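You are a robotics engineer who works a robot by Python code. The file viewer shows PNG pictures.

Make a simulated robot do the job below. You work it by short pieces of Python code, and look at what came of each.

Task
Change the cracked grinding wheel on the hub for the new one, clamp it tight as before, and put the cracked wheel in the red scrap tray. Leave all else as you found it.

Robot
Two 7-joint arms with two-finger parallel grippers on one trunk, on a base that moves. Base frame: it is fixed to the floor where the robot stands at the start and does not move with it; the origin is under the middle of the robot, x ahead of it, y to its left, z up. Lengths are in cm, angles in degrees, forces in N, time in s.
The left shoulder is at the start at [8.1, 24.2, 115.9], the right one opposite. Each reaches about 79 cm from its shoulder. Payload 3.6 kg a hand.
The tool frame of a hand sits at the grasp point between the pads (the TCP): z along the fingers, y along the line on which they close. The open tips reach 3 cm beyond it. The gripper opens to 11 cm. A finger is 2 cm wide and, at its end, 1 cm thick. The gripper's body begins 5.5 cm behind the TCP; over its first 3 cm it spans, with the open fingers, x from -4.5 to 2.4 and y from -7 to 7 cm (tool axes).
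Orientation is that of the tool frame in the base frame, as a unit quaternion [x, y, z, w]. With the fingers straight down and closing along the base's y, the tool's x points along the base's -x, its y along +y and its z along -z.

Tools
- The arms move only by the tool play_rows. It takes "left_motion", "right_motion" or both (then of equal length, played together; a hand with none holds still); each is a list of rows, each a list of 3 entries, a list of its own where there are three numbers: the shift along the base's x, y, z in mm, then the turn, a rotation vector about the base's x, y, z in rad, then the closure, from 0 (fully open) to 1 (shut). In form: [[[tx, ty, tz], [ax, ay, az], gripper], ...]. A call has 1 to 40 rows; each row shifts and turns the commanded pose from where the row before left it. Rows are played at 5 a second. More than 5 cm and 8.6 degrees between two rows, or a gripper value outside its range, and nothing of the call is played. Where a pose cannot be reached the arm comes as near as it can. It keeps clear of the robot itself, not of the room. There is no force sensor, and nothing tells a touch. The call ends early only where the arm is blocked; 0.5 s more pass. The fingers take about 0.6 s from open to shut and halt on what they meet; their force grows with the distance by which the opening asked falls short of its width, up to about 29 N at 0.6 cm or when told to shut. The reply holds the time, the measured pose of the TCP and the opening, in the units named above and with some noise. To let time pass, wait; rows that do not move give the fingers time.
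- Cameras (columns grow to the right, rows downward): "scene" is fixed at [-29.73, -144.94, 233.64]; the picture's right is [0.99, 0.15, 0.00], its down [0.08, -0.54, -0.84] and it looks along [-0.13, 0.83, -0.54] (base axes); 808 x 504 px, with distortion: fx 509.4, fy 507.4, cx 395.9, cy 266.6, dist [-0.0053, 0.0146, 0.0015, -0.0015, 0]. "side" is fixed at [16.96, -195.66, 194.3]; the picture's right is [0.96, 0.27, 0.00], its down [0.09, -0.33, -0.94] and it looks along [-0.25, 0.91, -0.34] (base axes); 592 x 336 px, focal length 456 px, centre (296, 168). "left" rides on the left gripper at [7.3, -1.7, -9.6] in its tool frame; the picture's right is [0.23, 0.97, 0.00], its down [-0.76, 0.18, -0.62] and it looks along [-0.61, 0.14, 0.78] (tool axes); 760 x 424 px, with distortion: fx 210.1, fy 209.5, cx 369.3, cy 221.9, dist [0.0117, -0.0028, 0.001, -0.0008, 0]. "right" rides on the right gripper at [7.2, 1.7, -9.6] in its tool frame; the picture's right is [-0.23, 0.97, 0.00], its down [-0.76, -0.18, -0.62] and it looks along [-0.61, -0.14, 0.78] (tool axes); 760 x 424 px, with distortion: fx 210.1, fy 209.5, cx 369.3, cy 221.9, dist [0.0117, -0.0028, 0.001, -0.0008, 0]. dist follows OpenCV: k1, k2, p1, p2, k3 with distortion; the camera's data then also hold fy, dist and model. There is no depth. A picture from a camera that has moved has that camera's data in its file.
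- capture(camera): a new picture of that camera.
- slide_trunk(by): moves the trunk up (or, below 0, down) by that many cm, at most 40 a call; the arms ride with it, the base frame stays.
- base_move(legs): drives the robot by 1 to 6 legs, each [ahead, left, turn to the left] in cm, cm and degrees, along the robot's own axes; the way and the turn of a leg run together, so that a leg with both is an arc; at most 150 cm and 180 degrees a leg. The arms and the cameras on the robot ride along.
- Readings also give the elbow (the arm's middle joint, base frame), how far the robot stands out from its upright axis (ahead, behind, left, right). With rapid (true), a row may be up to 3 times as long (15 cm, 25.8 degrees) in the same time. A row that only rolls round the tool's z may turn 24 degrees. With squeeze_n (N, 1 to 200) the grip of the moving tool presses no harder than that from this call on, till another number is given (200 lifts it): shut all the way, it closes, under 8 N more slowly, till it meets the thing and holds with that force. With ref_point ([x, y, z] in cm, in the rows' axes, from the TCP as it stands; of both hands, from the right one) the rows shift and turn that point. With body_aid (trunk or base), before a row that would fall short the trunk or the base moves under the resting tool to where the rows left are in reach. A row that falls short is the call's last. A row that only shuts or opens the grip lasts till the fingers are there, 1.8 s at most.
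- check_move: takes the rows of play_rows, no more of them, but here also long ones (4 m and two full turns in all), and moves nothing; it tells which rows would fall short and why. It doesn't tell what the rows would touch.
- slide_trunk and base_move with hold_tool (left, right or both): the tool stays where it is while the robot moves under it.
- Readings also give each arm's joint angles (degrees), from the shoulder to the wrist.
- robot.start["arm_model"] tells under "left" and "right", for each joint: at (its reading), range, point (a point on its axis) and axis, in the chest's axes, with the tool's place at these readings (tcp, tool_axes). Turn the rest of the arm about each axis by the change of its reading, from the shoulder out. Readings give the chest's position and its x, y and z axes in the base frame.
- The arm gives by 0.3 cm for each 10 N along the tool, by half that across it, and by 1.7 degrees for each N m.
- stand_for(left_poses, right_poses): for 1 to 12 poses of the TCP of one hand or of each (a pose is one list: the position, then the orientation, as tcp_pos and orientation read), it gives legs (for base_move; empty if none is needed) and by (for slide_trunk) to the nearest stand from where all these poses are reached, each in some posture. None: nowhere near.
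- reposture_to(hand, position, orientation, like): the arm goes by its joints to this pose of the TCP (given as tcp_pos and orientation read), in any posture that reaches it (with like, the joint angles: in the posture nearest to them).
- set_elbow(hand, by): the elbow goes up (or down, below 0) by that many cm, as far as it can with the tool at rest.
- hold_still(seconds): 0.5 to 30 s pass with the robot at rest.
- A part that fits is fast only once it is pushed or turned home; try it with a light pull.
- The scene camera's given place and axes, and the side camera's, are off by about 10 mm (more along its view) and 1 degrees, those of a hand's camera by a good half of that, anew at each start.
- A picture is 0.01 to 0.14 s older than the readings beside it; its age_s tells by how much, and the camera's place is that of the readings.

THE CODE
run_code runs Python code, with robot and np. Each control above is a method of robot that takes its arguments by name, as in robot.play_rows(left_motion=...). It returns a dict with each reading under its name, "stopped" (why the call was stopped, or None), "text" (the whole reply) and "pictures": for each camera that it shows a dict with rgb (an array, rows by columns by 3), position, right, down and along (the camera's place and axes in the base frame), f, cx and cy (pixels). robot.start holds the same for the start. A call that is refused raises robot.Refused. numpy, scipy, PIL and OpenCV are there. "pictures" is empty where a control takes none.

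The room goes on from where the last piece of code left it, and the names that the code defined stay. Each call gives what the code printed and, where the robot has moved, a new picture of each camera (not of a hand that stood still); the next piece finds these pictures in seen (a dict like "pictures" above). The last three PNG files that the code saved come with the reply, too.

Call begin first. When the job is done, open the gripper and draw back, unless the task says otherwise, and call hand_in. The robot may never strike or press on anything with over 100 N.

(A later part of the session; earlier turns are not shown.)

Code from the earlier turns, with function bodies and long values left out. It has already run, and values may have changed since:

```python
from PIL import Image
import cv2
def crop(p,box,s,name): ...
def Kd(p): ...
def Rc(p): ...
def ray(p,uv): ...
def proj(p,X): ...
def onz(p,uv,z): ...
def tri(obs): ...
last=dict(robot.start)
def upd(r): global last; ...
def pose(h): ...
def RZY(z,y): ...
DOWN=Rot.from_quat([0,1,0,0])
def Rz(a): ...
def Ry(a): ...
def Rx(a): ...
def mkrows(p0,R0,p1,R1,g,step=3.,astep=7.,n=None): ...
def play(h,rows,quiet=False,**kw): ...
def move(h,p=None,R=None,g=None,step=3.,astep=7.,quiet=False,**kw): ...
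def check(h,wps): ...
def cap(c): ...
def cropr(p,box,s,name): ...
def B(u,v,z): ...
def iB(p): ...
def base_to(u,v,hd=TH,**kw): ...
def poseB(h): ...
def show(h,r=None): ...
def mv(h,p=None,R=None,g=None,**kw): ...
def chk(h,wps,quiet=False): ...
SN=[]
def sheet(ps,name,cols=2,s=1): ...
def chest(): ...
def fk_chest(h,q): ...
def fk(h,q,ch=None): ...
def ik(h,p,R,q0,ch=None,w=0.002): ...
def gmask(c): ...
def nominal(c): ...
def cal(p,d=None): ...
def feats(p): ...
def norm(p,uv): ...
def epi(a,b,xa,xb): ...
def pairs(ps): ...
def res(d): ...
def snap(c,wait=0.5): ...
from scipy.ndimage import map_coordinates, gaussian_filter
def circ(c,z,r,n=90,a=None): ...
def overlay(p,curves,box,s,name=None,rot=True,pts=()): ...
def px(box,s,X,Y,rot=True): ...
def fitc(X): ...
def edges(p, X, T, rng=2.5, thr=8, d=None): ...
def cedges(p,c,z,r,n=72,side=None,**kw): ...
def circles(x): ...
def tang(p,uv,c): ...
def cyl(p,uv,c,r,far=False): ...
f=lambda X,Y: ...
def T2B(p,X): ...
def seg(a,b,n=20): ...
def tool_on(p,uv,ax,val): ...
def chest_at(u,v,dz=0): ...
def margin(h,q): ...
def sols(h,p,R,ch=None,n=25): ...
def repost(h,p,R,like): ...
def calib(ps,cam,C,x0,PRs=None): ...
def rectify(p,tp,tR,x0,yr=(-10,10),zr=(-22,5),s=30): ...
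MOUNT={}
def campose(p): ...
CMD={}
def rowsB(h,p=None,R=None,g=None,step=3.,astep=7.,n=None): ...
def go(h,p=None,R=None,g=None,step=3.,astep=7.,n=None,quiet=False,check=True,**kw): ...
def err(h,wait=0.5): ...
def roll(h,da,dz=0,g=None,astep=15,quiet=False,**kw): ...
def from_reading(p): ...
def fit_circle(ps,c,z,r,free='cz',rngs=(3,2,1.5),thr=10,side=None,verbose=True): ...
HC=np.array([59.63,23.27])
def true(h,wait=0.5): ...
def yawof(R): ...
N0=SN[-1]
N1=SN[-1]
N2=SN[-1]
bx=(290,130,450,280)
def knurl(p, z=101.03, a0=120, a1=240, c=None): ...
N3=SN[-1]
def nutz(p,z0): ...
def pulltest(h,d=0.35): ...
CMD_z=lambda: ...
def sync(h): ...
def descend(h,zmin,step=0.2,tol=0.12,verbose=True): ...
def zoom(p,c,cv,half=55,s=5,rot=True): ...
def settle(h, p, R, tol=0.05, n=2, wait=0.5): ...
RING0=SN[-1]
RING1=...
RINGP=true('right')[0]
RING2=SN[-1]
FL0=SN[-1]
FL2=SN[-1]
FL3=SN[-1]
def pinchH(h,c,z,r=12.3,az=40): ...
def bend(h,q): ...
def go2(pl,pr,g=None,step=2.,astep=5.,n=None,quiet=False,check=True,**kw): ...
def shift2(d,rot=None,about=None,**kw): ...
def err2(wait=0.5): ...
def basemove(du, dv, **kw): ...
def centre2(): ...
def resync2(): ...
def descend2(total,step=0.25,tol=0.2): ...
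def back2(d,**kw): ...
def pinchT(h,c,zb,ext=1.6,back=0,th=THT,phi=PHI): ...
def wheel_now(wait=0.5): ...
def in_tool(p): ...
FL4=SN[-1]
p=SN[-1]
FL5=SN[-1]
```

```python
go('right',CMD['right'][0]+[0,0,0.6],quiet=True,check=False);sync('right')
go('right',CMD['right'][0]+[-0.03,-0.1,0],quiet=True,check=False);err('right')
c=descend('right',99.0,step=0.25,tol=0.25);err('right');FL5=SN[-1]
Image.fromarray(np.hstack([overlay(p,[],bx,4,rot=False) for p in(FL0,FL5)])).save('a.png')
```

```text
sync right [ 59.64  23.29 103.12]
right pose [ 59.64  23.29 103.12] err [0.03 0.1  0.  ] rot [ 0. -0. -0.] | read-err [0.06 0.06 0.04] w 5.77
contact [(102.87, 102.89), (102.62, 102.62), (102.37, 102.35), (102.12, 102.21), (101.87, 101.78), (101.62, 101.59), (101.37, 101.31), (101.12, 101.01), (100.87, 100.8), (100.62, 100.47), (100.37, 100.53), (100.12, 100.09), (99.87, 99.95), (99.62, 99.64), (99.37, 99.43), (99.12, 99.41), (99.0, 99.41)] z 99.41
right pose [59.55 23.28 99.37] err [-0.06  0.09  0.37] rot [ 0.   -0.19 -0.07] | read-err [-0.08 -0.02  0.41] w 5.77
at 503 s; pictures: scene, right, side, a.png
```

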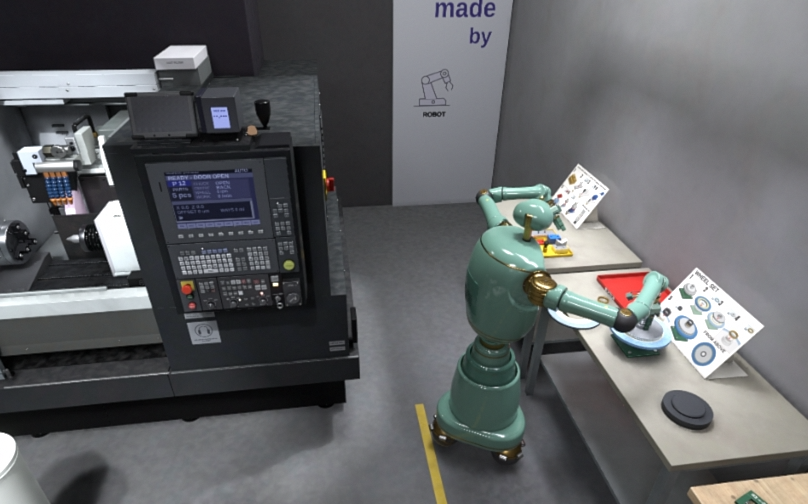

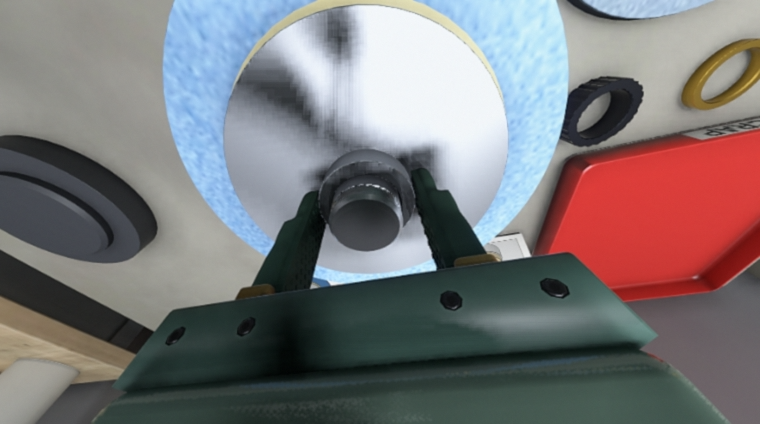

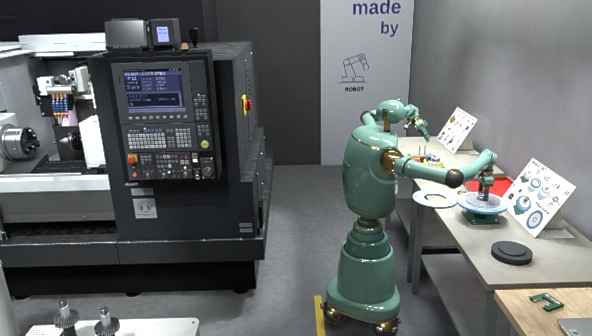

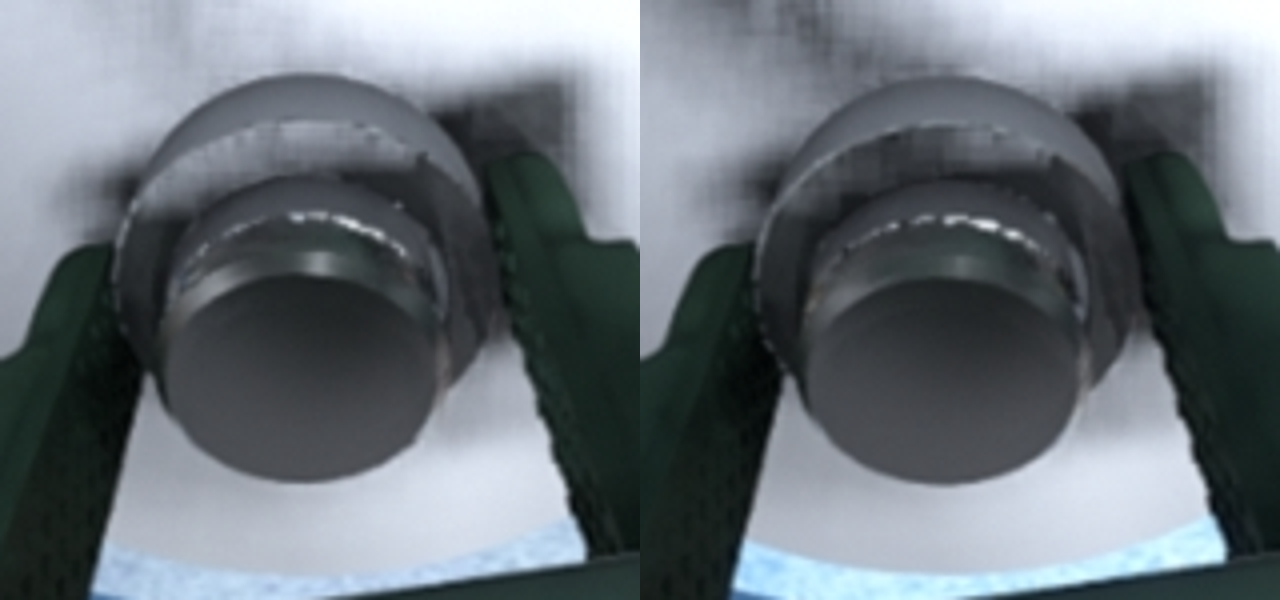

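```python
go('right',CMD['right'][0]+[0,0,0.25],quiet=True,check=False)
go('right',g=0.3,n=1,quiet=True);sync('right')
go('right',(*HC,105),DOWN,step=1.2,quiet=True)
go('right',(*RINGP[:2],104),DOWN,quiet=True)
go('right',(*RINGP[:2],92),DOWN,quiet=True)
settle('right',(61.6,56.08,88.42),DOWN);err('right');RING3=SN[-1]
go('right',g=1,n=1);err('right')
go('right',CMD['right'][0]+[0,0,3],step=0.6,quiet=True);err('right');RING4=SN[-1]
for p in(RING0,RING1,RING2,RING4):
    q=in_tool(p);fit_circle([q],(0.1,0.08),-2.3,2.7,'c',side=-1,rngs=(2.5,1.5))
Image.fromarray(np.hstack([overlay(p,[],bx,4,rot=False) for p in(RING1,RING4)])).save('a.png')
```

```text
sync right [59.54 23.16 99.2 ]
right pose [61.48 56.01 88.45] err [-0.12 -0.07  0.03] rot [ 0.06  0.05 -0.25] | read-err [-0.15 -0.09 -0.03] w 7.69
right p [61.49 56.01 88.42] z [-0.004, -0.001, -1.0] y [0.005, 1.0, -0.001] w 5.31 J [89.6, -9.4, -89.4, 45.2, 112.9, -102.0, 87.2] t 516.1 
right pose [61.52 56.03 88.48] err [-0.08 -0.05  0.06] rot [ 0.01  0.16 -0.26] | read-err [-0.11 -0.07  0.  ] w 5.31
right pose [61.5  56.04 91.41] err [-0.1  -0.04 -0.01] rot [-0.06  0.17 -0.28] | read-err [-0.13 -0.08 -0.04] w 5.31
c [-0.06  0.09] z -2.30 r 2.70 n 38 med 0.20
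c [-0.07  0.1 ] z -2.30 r 2.70 n 39 med 0.13
c [-0.05  0.11] z -2.30 r 2.70 n 41 med 0.14
c [-0.08  0.09] z -2.30 r 2.70 n 36 med 0.38
at 519 s; pictures: scene, right, side, a.png
```

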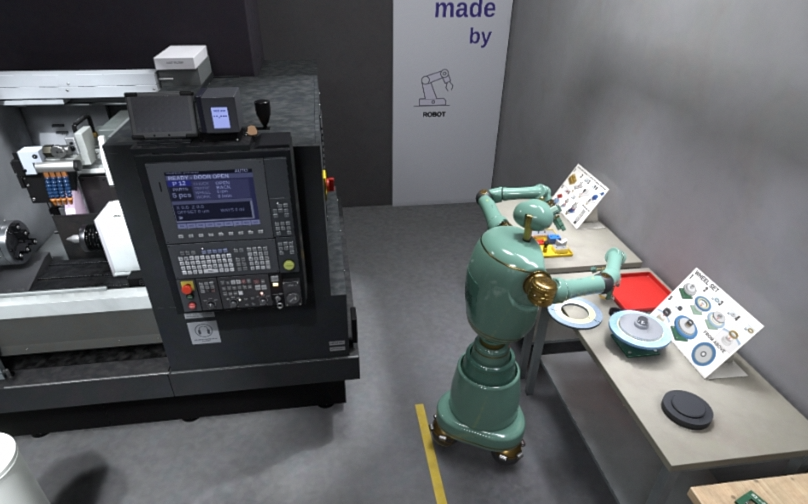

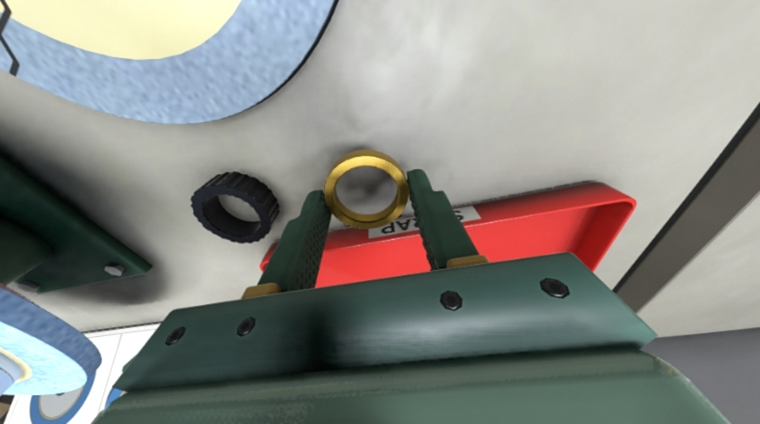

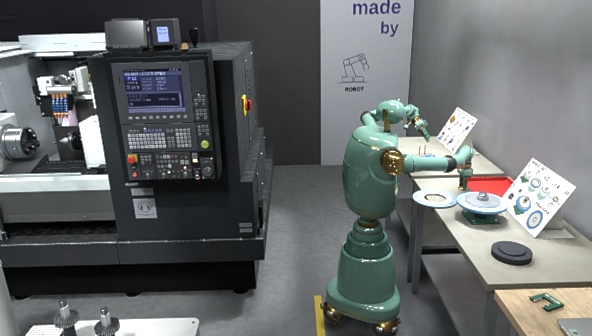

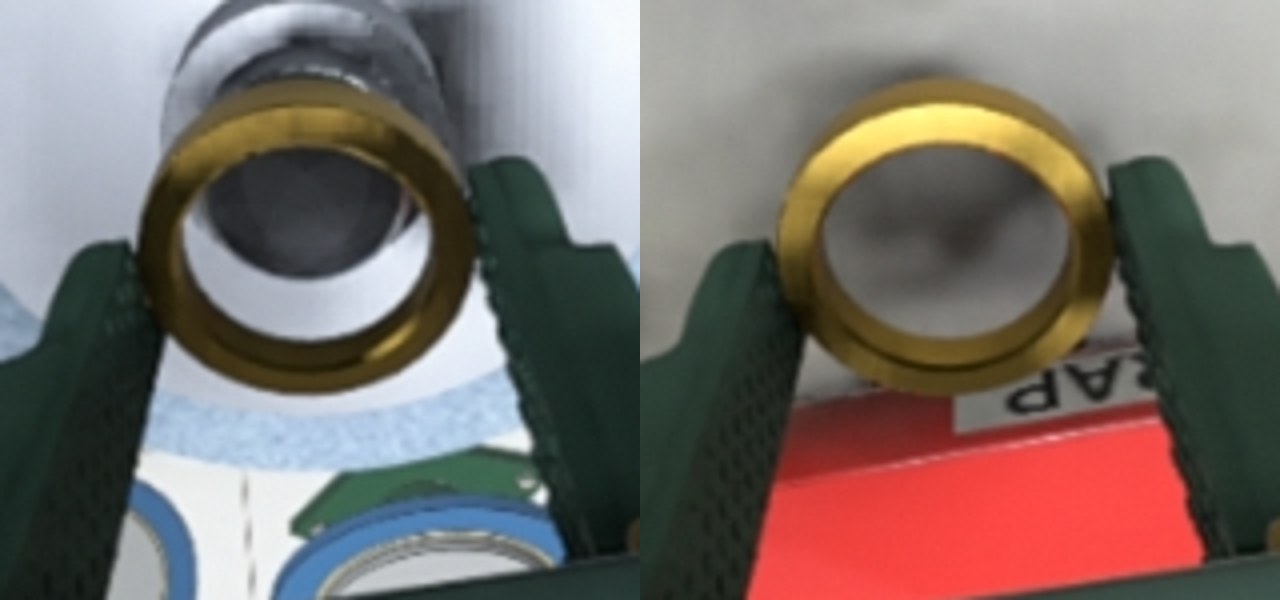

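```python
go('right',(61,52,106),quiet=True)
go('right',(59.63,23.23,106),DOWN,quiet=True)
settle('right',(59.63,23.23,103.9),DOWN,n=3);err('right');RING5=SN[-1]
c=descend('right',100.9,step=0.2,tol=0.2);err('right');RING6=SN[-1]
Image.fromarray(np.hstack([overlay(p,[],bx,3.2,rot=False) for p in(RING5,RING6,RING0)])).save('a.png')
```

```text
right pose [ 59.59  23.24 103.92] err [-0.04  0.01  0.02] rot [-0.02  0.16 -0.24] | read-err [-0.05 -0.02 -0.03] w 5.31
contact [(103.7, 103.63), (103.5, 103.57), (103.3, 103.25), (103.1, 103.05), (102.9, 102.76), (102.7, 102.62), (102.5, 102.47), (102.3, 102.21), (102.1, 102.02), (101.9, 101.89), (101.7, 101.68), (101.5, 101.51), (101.3, 101.36), (101.1, 101.36)] z 101.36
right pose [ 59.63  23.19 101.31] err [-0.   -0.04  0.21] rot [-0.03 -0.02 -0.27] | read-err [-0.01  0.01  0.26] w 5.33
at 534 s; pictures: scene, right, side, a.png
```

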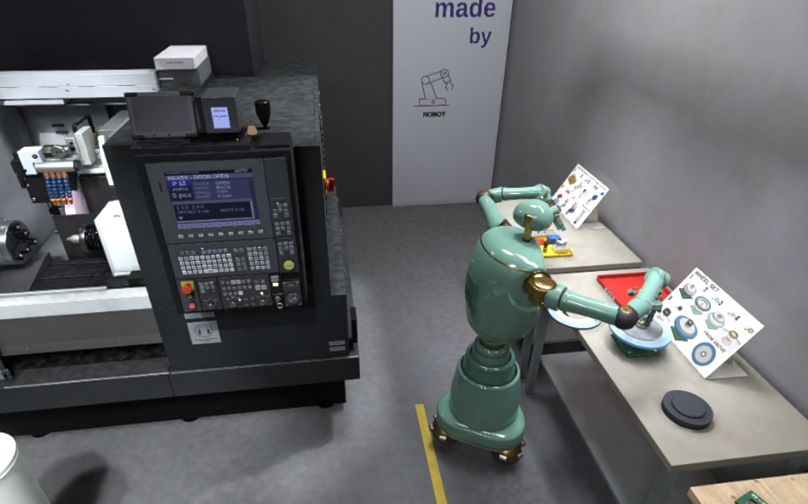

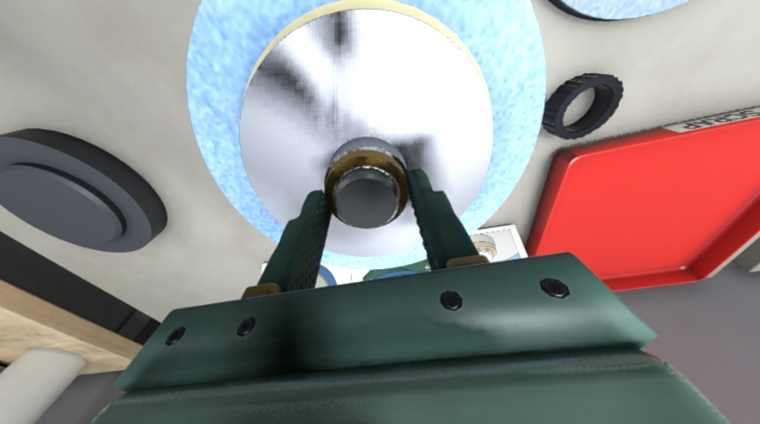

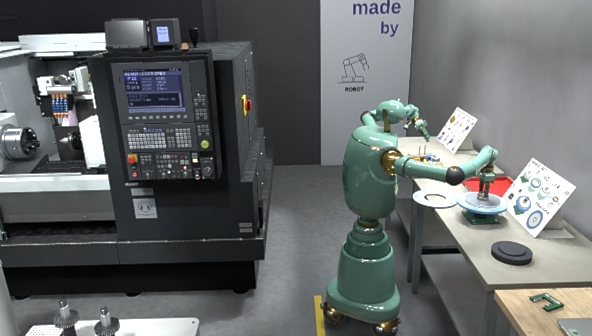

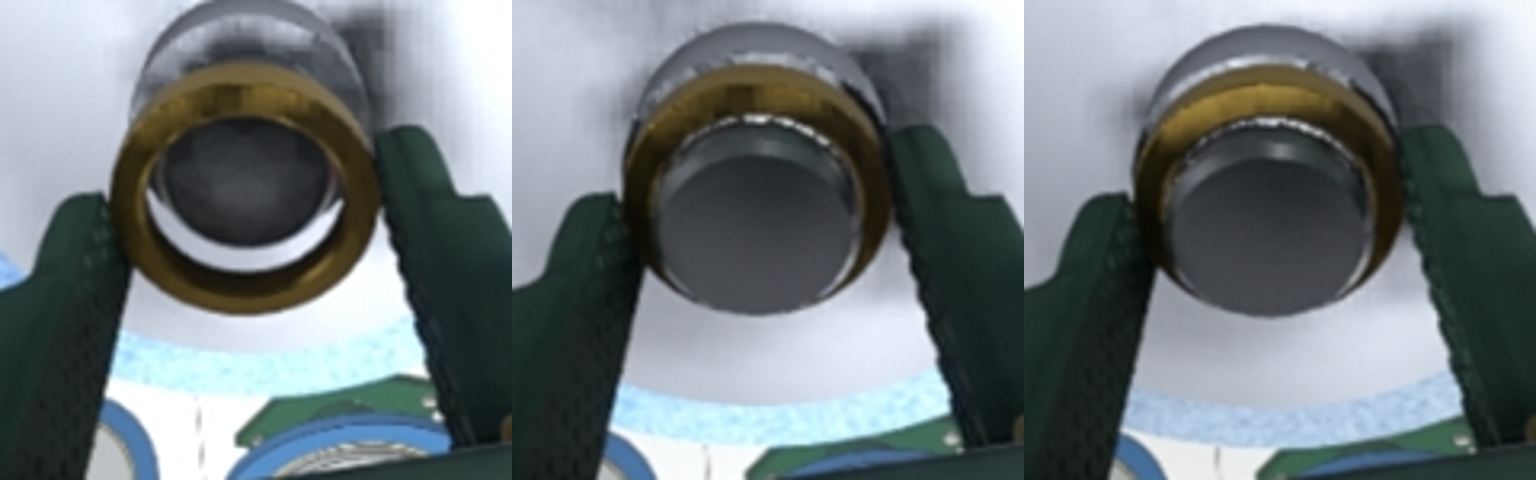

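```python
go('right',CMD['right'][0]+[0,0,0.25],quiet=True,check=False)
go('right',g=0.3,n=1,quiet=True);sync('right')
go('right',(*HC,105.5),DOWN,step=1.2,quiet=True);RS1=snap('right')
go('right',(61.9,45.07,104),DOWN,quiet=True)
go('right',(61.9,45.07,92),DOWN,quiet=True)
settle('right',(61.92,45.06,88.3),DOWN);err('right')
go('right',g=1,n=1);err('right')
go('right',CMD['right'][0]+[0,0,3],step=0.6,quiet=True);err('right');NT1=SN[-1]
for p in(N1,N2,N3,NT1):
    q=in_tool(p);fit_circle([q],(0.1,0.08),-1.18,2.88,'c',side=-1,rngs=(2.5,1.5))
go('right',(60,44,107),quiet=True)
basemove(0.5,-18);sync('right');sync('left')
go('right',(*HC,107),DOWN,quiet=True)
roll('right',240,astep=15);err('right')
Image.fromarray(np.hstack([overlay(p,[],bx,4,rot=False) for p in(N1,NT1)])).save('a.png')
```

```text
sync right [ 59.61  23.31 101.36]
right pose [61.87 45.11 88.36] err [-0.05  0.05  0.06] rot [-0.01 -0.01  0.16] | read-err [-0.08  0.07  0.06] w 7.69
right p [61.88 45.1  88.33] z [0.0, 0.0, -1.0] y [-0.001, 1.0, 0.0] w 5.73 J [88.1, 11.8, -86.4, 68.2, 112.0, -105.0, 89.6] t 545.9 
right pose [61.93 45.09 88.33] err [0.01 0.03 0.03] rot [0.02 0.   0.13] | read-err [-0.04  0.04  0.03] w 5.73
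right pose [61.9  45.09 91.32] err [-0.02  0.03  0.02] rot [0.04 0.09 0.17] | read-err [-0.07 -0.01 -0.06] w 5.73
c [0.16 0.04] z -1.18 r 2.88 n 38 med 0.36
c [0.18 0.04] z -1.18 r 2.88 n 39 med 0.37
c [0.2  0.04] z -1.18 r 2.88 n 33 med 0.30
c [0.17 0.11] z -1.18 r 2.88 n 37 med 0.40
base [ 5.49 32.23  0.  ] 16.1 None
sync right [ 60.52  26.07 107.16]
sync left [ 47.54  69.59 111.94]
right p [ 59.71  23.3  106.96] z [-0.003, 0.001, -1.0] y [0.866, -0.499, -0.003] w 5.73 J [100.6, 19.0, -71.1, 80.8, 141.4, -140.0, -124.3] t 558.0 
right pose [ 59.67  23.28 107.02] err [0.04 0.01 0.02] rot [ 0.06  0.05 -0.12] | read-err [ 0.03  0.04 -0.05] w 5.73
at 558 s; pictures: scene, right, left, side, a.png
```

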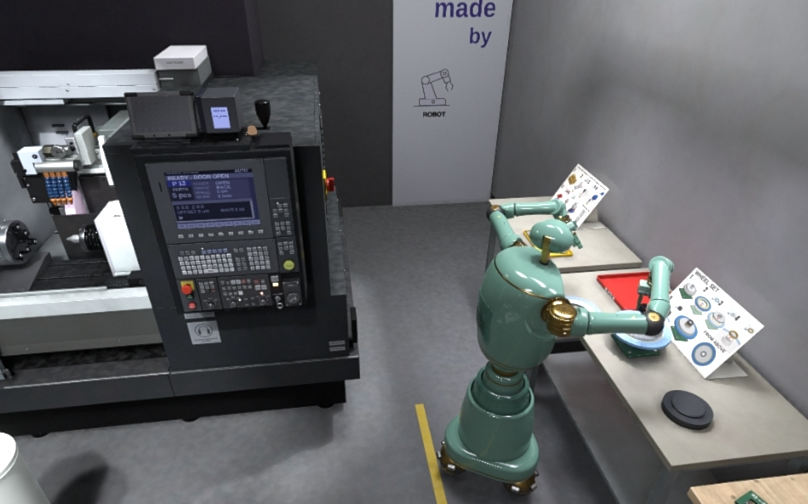

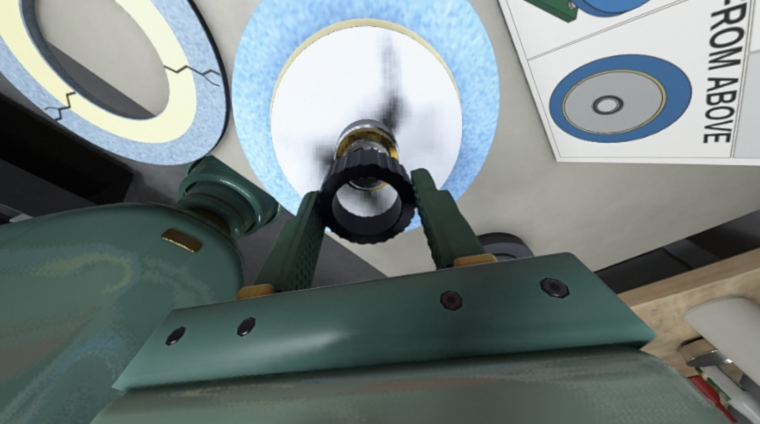

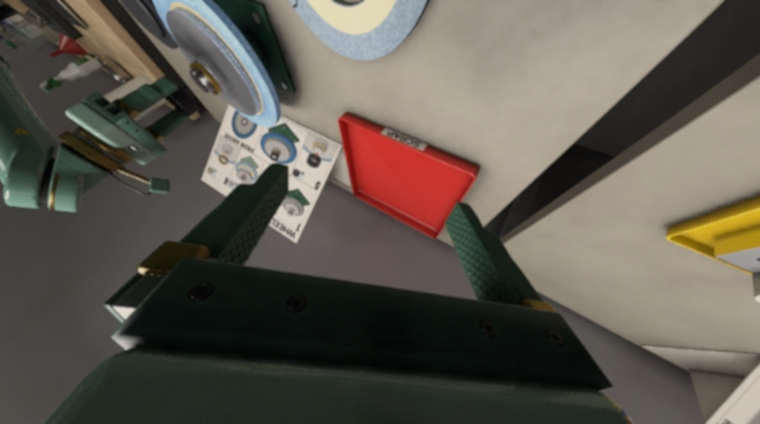

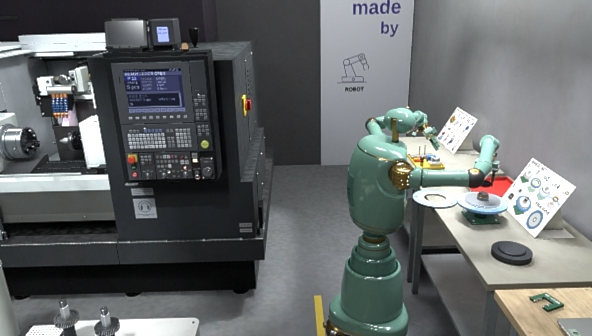

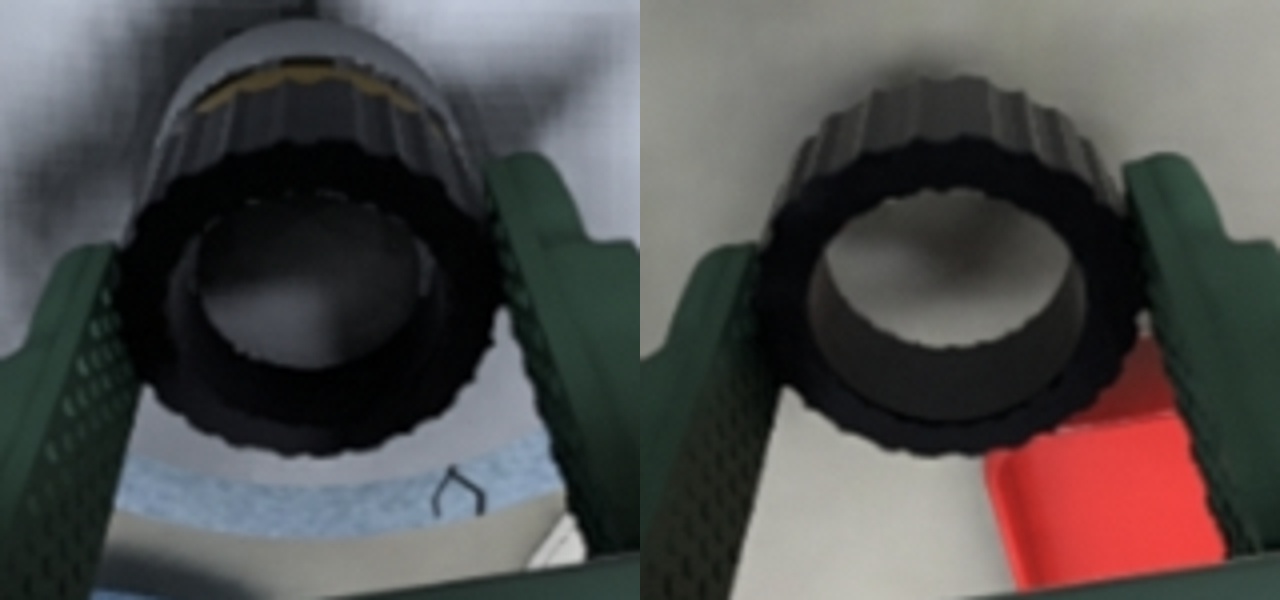

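```python
settle('right',(*HC,103.9),CMD['right'][1],n=3);err('right')
c=descend('right',102.5,step=0.15,tol=0.13);err('right');NT2=SN[-1]
z_start=true('right')[0][2]
if c and z_start<103.45:
    for k in range(3):
        roll('right',-100,dz=-0.06,astep=6,quiet=True);err('right')
    tight=300
Image.fromarray(np.hstack([overlay(p,[],bx,4,rot=False) for p in(NT2,SN[-1])])).save('a.png')
```

```text
right pose [ 59.6   23.34 103.95] err [-0.03  0.07  0.05] rot [ 0.12  0.03 -0.13] | read-err [-0.02  0.05  0.07] w 5.73
contact [(103.75, 103.83), (103.6, 103.5), (103.45, 103.49), (103.3, 103.33), (103.15, 103.19), (103.0, 103.06), (102.85, 103.06)] z 103.06
right pose [ 59.65  23.25 103.01] err [ 0.02 -0.02  0.16] rot [ 0.    0.01 -0.23] | read-err [ 0.01 -0.05  0.21] w 5.76
right pose [ 59.69  23.15 102.99] err [ 0.06 -0.12  0.2 ] rot [-0.    0.01 -0.28] | read-err [-0.03 -0.11  0.2 ] w 5.76
right pose [ 59.62  23.17 102.9 ] err [-0.01 -0.1   0.17] rot [ 0.08 -0.02 -0.08] | read-err [-0.05 -0.02  0.22] w 5.76
right pose [ 59.53  23.28 102.82] err [-0.1   0.01  0.15] rot [-0.13 -0.05  0.1 ] | read-err [-0.18  0.01  0.14] w 5.76
at 581 s; pictures: scene, right, side, a.png
```

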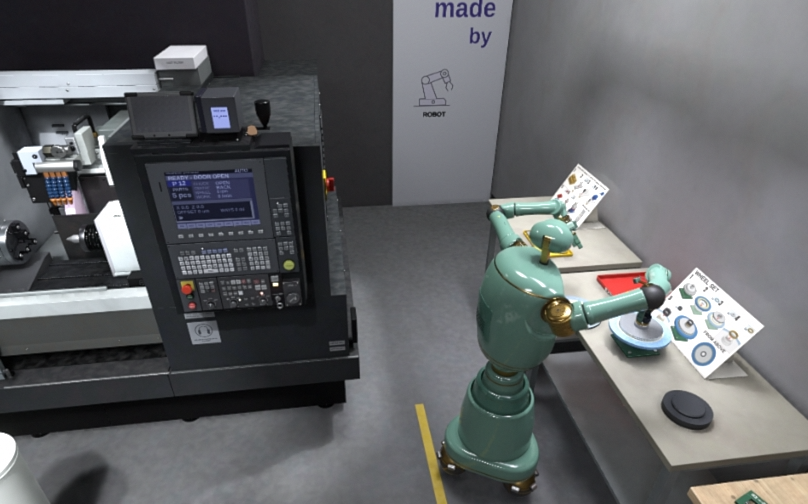

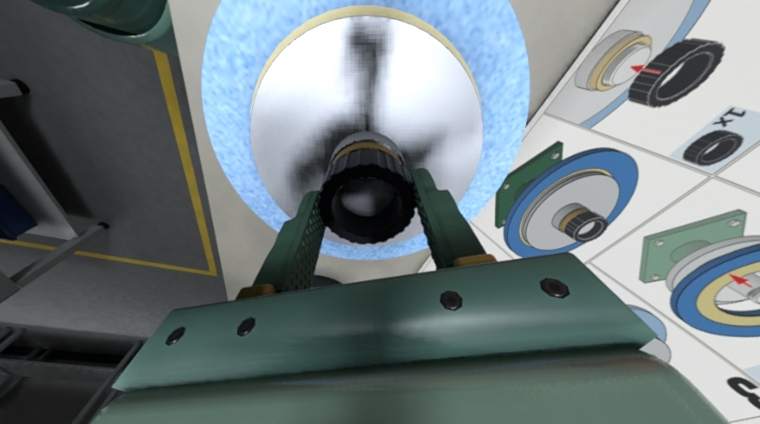

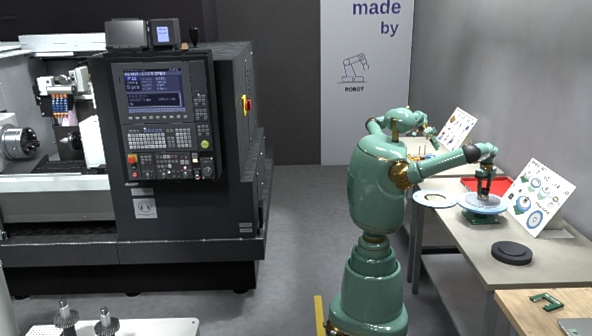

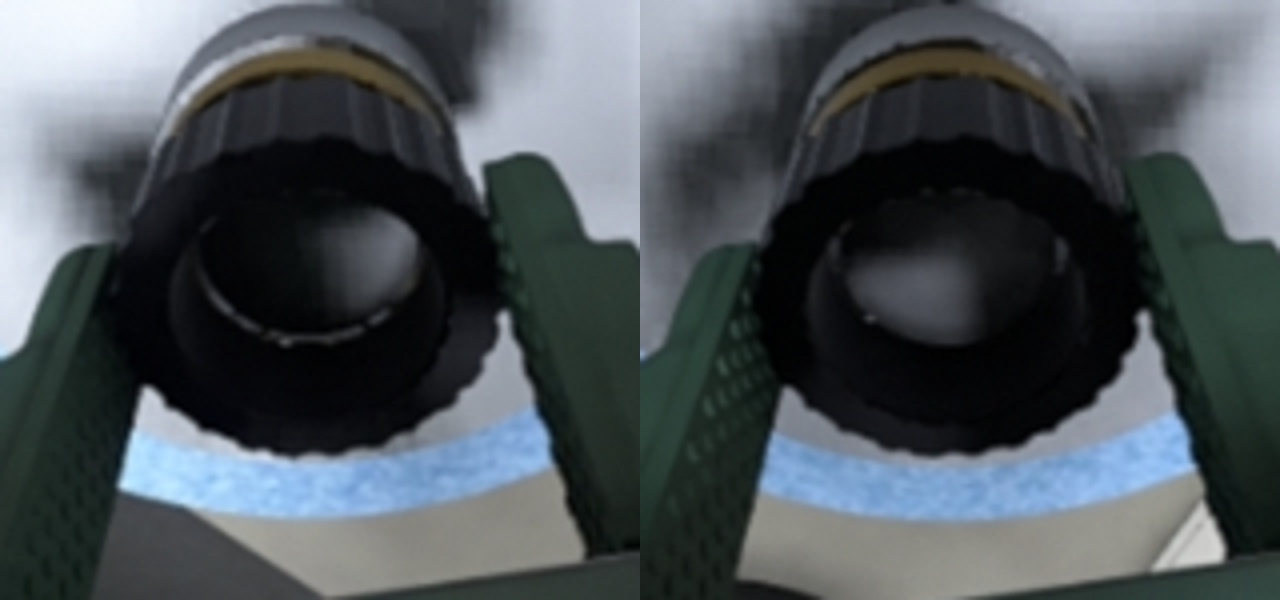

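```python
def regrip():
    go('right',g=0.3,n=1,quiet=True);p,R=true('right');CMD['right']=(p,CMD['right'][1])
    go('right',(*HC,103.05-tight/360*0.2),quiet=True,check=False)
    roll('right',240-((yawof(CMD['right'][1])+100)%360-100),astep=20,quiet=True)
    settle('right',(*HC,103.05-tight/360*0.2),CMD['right'][1],n=1,tol=0.08)
    go('right',g=1,n=1,quiet=True);return err('right')
for k in range(2):
    regrip();roll('right',-300,dz=-0.18,astep=10,quiet=True);tight+=300;print('tight',tight);err('right')
regrip()
for k in range(5):
    roll('right',-60,dz=-0.035,astep=6,quiet=True);tight+=60;print(tight,end=' ');e,a=err('right')
    if a[2]>0.9: break
Image.fromarray(np.hstack([overlay(p,[],bx,4,rot=False) for p in(N1,SN[-1])])).save('a.png')
```

```text
right pose [ 59.6   23.17 102.96] err [-0.03 -0.1   0.08] rot [-0.17 -0.07  0.18] | read-err [-0.09 -0.14  0.08] w 5.74
tight 600
right pose [ 59.65  23.16 102.8 ] err [ 0.02 -0.11  0.09] rot [-0.29 -0.35  0.3 ] | read-err [ 0.01 -0.12  0.06] w 5.74
right pose [ 59.65  23.25 102.72] err [ 0.02 -0.02  0.  ] rot [-0.16  0.22 -0.03] | read-err [-0.11 -0.07  0.08] w 5.74
tight 900
right pose [ 59.46  23.22 102.52] err [-0.17 -0.05 -0.02] rot [-0.15 -0.04 -0.05] | read-err [-0.2  -0.11 -0.04] w 5.74
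right pose [ 59.69  23.21 102.63] err [ 0.06 -0.06  0.08] rot [-0.04  0.12  0.02] | read-err [ 0.12 -0.04  0.05] w 5.76
960 right pose [ 59.73  23.13 102.46] err [ 0.1  -0.14 -0.05] rot [0.03 0.1  0.22] | read-err [ 0.01 -0.16 -0.08] w 5.76
1020 right pose [ 59.7   23.11 102.45] err [ 0.07 -0.16 -0.03] rot [ 0.01  0.16 -0.17] | read-err [ 0.01 -0.12 -0.1 ] w 5.76
1080 right pose [ 59.61  23.16 102.46] err [-0.02 -0.11  0.01] rot [-0.02  0.3   0.06] | read-err [-0.06 -0.16  0.01] w 5.76
1140 right pose [ 59.54  23.24 102.4 ] err [-0.09 -0.03 -0.01] rot [ 0.11  0.08 -0.16] | read-err [-0.1  -0.1   0.01] w 5.76
1200 right pose [ 59.57  23.21 102.44] err [-0.06 -0.06  0.06] rot [0.24 0.32 0.28] | read-err [-0.02 -0.14  0.01] w 5.76
at 632 s; pictures: scene, right, side, a.png
```

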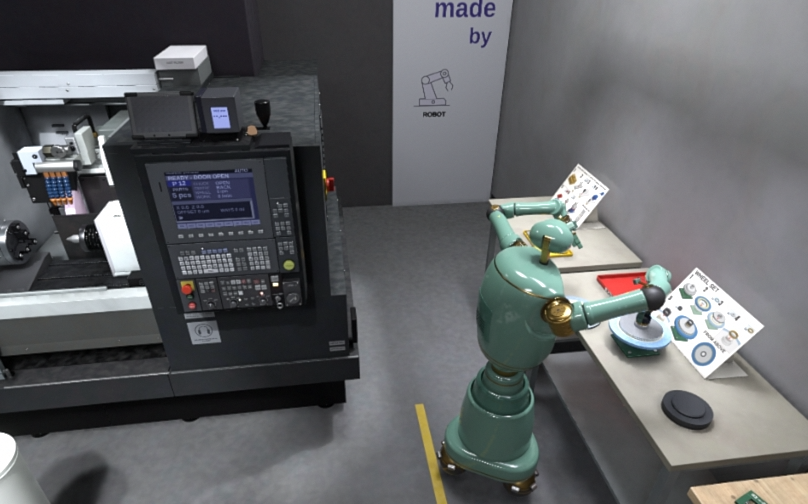

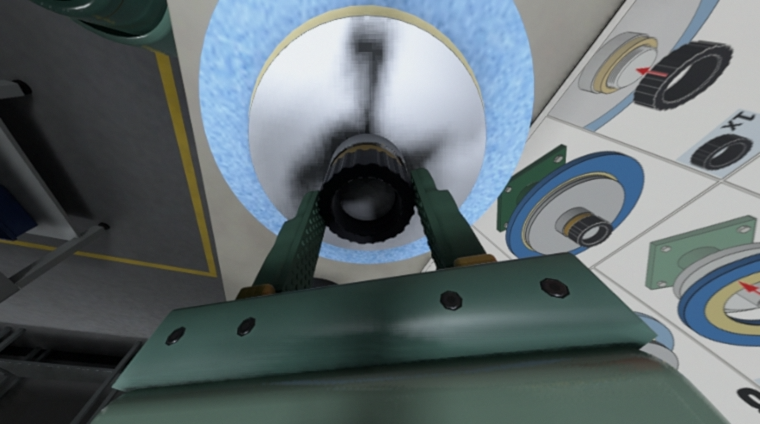

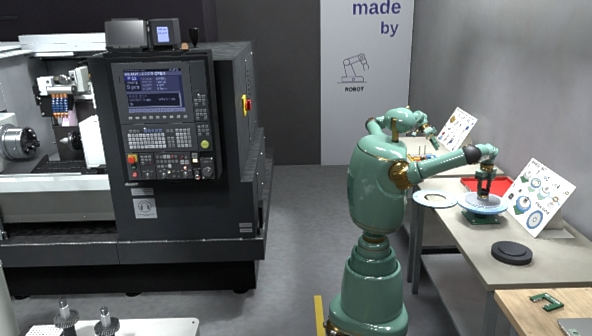

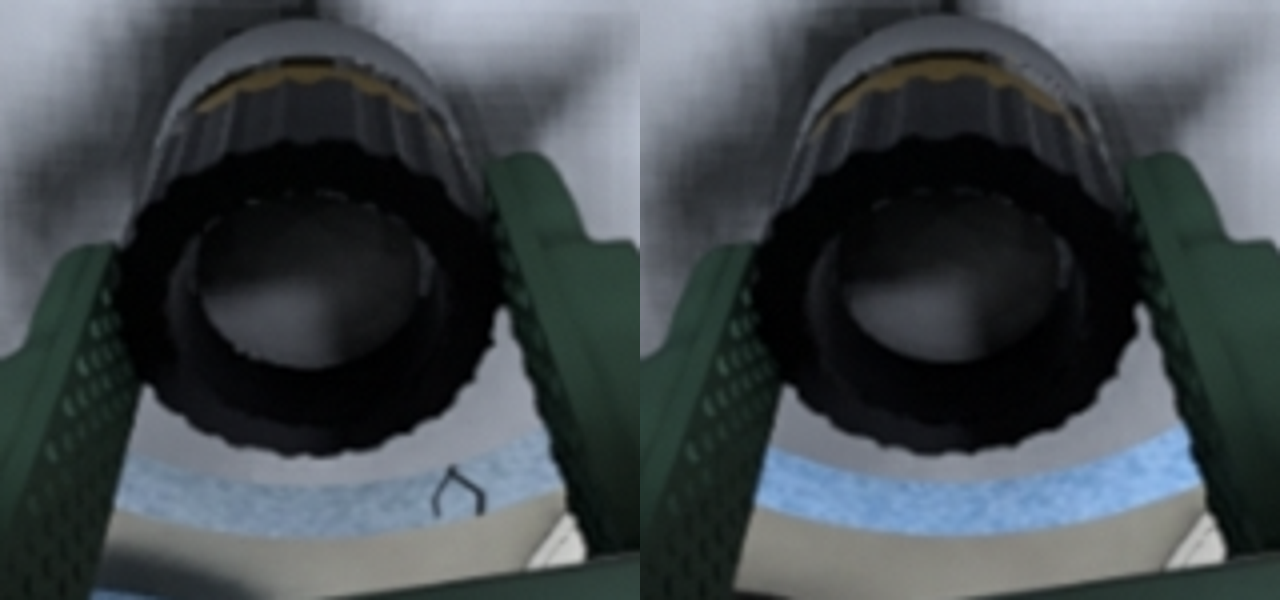

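```python
def phase(p):
    q=in_tool(p);a=np.radians(np.arange(130,230,0.5));g=cv2.cvtColor(p['rgb'],cv2.COLOR_RGB2GRAY).astype(float);rs=np.arange(2.55,3.25,0.02)
    I=np.array([map_coordinates(g,proj(cal(q),circ((0.17,0.07),-1.18,r,a=a+np.pi))[:,::-1].T,order=1) for r in rs])
    I=(I-I[:5].mean(0))/(I[-5:].mean(0)-I[:5].mean(0)+1e-6);e=3.25-I.sum(0)*0.02;e=e-np.polyval(np.polyfit(a,e,3),a)
    s=np.sum(e*np.exp(-1j*24*a))/len(a)*2;return round(np.degrees(np.angle(s))/24%15,1),round(abs(s),3)
regrip();print(phase(SN[-1]));LOG=[]
for k in range(28):
    st=40 if k<3 else 11
    roll('right',-st,dz=-st/360*0.2,astep=4,quiet=True);tight+=st
    p,R=true('right');lag=np.degrees((R*CMD['right'][1].inv()).as_rotvec())[2];ph=phase(SN[-1]);LOG.append(SN[-1])
    print(tight,'z %.2f lag %.2f'%(p[2],lag),'w',last['right_grip_width'],'knurl',float(ph[0]),float(ph[1]))
    if lag>1.0 or tight>=1495: break
Image.fromarray(np.hstack([overlay(p,[],bx,3.2,rot=False) for p in(N1,LOG[-2],LOG[-1])])).save('a.png')
```

```text
right pose [ 59.61  23.33 102.38] err [-0.02  0.06 -0.  ] rot [-0.06  0.21  0.05] | read-err [ 0.03  0.07 -0.06] w 5.72
(np.float64(5.3), np.float64(0.038))
1240 z 102.35 lag 0.02 w 5.72 knurl 5.2 0.039
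1280 z 102.43 lag 0.46 w 5.72 knurl 5.1 0.041
1320 z 102.34 lag 0.13 w 5.72 knurl 4.7 0.041
1331 z 102.37 lag 0.32 w 5.72 knurl 4.3 0.04
1342 z 102.43 lag -0.18 w 5.72 knurl 4.2 0.04
1353 z 102.41 lag 0.16 w 5.72 knurl 3.8 0.04
1364 z 102.37 lag -0.19 w 5.72 knurl 3.8 0.038
1375 z 102.37 lag 0.08 w 5.74 knurl 3.7 0.038
1386 z 102.37 lag -0.12 w 5.74 knurl 3.7 0.037
1397 z 102.38 lag 0.12 w 5.74 knurl 3.6 0.037
1408 z 102.40 lag 0.28 w 5.74 knurl 3.6 0.037
1419 z 102.34 lag 0.09 w 5.74 knurl 3.5 0.036
1430 z 102.37 lag 0.10 w 5.74 knurl 3.5 0.038
1441 z 102.36 lag 0.15 w 5.74 knurl 3.5 0.036
1452 z 102.41 lag 0.58 w 5.73 knurl 2.3 0.026
1463 z 102.37 lag 0.81 w 5.72 knurl 14.4 0.014
1474 z 102.22 lag 1.19 w 5.7 knurl 12.7 0.015
at 668 s; pictures: scene, right, side, a.png
```

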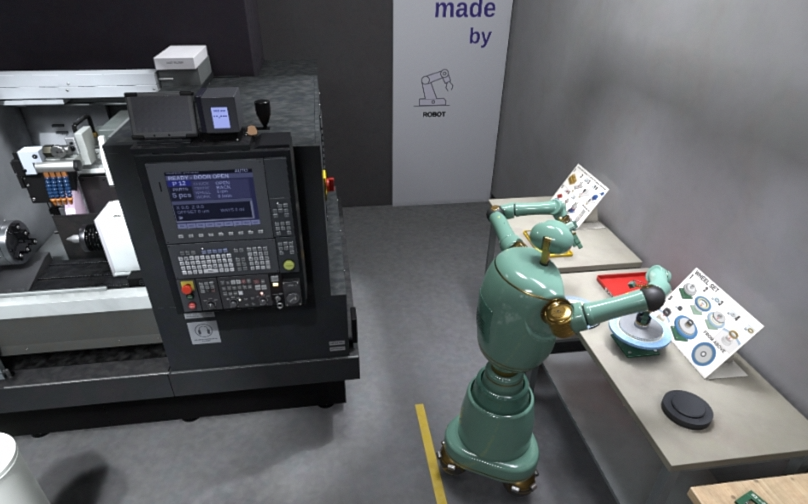

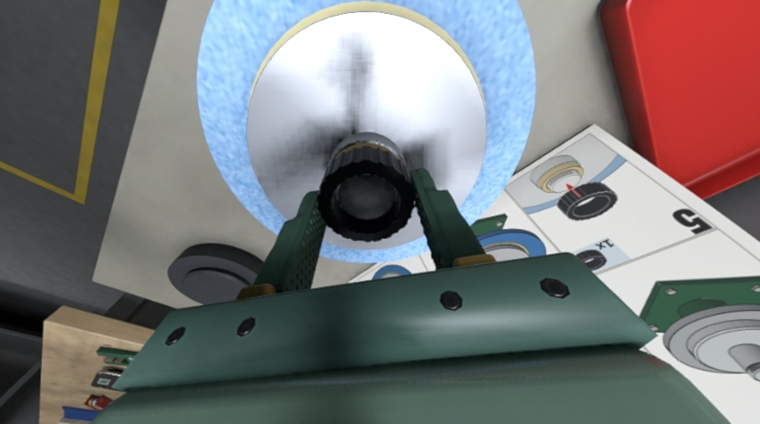

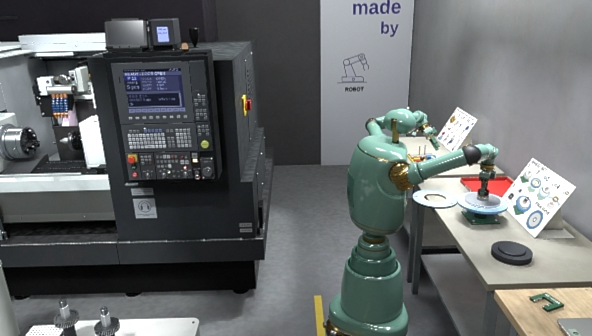

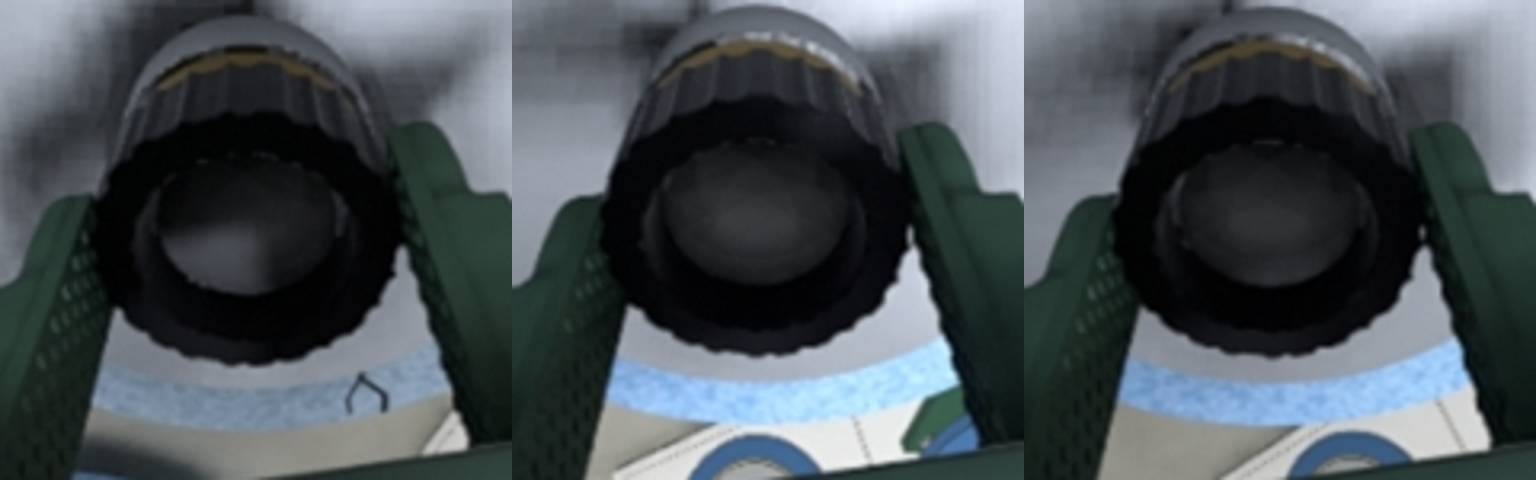

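```python
def polar(p,c,z,r0,r1,dr=0.03,da=0.25):
    a=np.radians(np.arange(0,360,da));rs=np.arange(r0,r1,dr)
    g=cv2.cvtColor(p['rgb'],cv2.COLOR_RGB2GRAY).astype(float);m=gmask('right')
    U=np.array([proj(cal(p),circ(c,z,r,a=a)) for r in rs])
    I=map_coordinates(g,[U[...,1],U[...,0]],order=1,cval=np.nan);ok=map_coordinates(m.astype(float),[U[...,1],U[...,0]],order=0,cval=0)>0
    return np.where(ok,I,np.nan)
def wheelrot(p,q):
    out=[]
    for s in(p,q):
        x=fit_circle([s],HC,94.75,12.5,'cz',verbose=False);I=polar(s,x[:2],x[2],9.9,12.1,0.06)
        J=np.nan_to_num(I);w=np.isfinite(I)*1.;I=I-gaussian_filter(J,(4,10))/np.maximum(gaussian_filter(w,(4,10)),1e-6);out.append(np.clip(I,-8,8))
    sh=np.arange(-120,121);cc=[np.nanmean(out[0]*np.roll(out[1],-k,1)) for k in sh];return sh[np.argmax(cc)]*0.25,round(max(cc)/np.std(cc),1)
print('wheel turn',[wheelrot(LOG[-5],q) for q in LOG[-4:]])
def nutangle(p):
    x=fit_circle([p],HC,96.12,8.8,'cz',verbose=False);yw=yawof(campose(p)[1])
    c=x[:2];a=np.radians(np.arange(-45,45,0.25)+yw+180);g=cv2.cvtColor(p['rgb'],cv2.COLOR_RGB2GRAY).astype(float)
    I=np.mean([map_coordinates(g,proj(cal(p),circ(c,z+x[2]-96.12,2.85,a=a))[:,::-1].T,order=1) for z in np.arange(99.7,100.5,0.1)],0)
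    I=I-np.polyval(np.polyfit(a-a.mean(),I,4),a-a.mean());s=np.sum(I*np.exp(-1j*24*a))/len(a)*2
    return round(yw,1),round(-np.degrees(np.angle(s))/24%15,1),round(abs(s),1),I
S=[]
for p in [N0,N1]+LOG[-6:]:
    r=nutangle(p);print([float(v) for v in r[:3]],'in tool %.1f'%((r[1]-r[0])%15));S.append(np.tile(r[3],(25,1)))
im=np.clip(np.vstack(S)*8+128,0,255).astype(np.uint8);Image.fromarray(im).resize((1080,600)).save('a.png')
ims=[]
for p in LOG[-4:]:
    q=dict(p);q['rgb']=(255*(p['rgb']/255.)**0.5).astype(np.uint8);ims.append(overlay(q,[],(310,125,425,250),5,rot=False))
Image.fromarray(np.vstack([np.hstack(ims[:2]),np.hstack(ims[2:])])).save('b.png')
```

```text
wheel turn [(np.float64(0.0), np.float64(5.4)), (np.float64(-0.25), np.float64(5.4)), (np.float64(-0.25), np.float64(6.6)), (np.float64(0.0), np.float64(5.8))]
[-60.2, 11.0, 2.7] in tool 11.2
[-60.2, 10.8, 2.6] in tool 11.0
[21.1, 8.7, 1.9] in tool 2.6
[10.1, 12.1, 1.7] in tool 2.0
[-0.9, 0.8, 1.8] in tool 1.7
[-11.4, 7.2, 1.5] in tool 3.6
[-22.2, 10.3, 2.0] in tool 2.5
[-32.8, 2.1, 2.0] in tool 4.9
at 668 s; pictures: a.png, b.png
```

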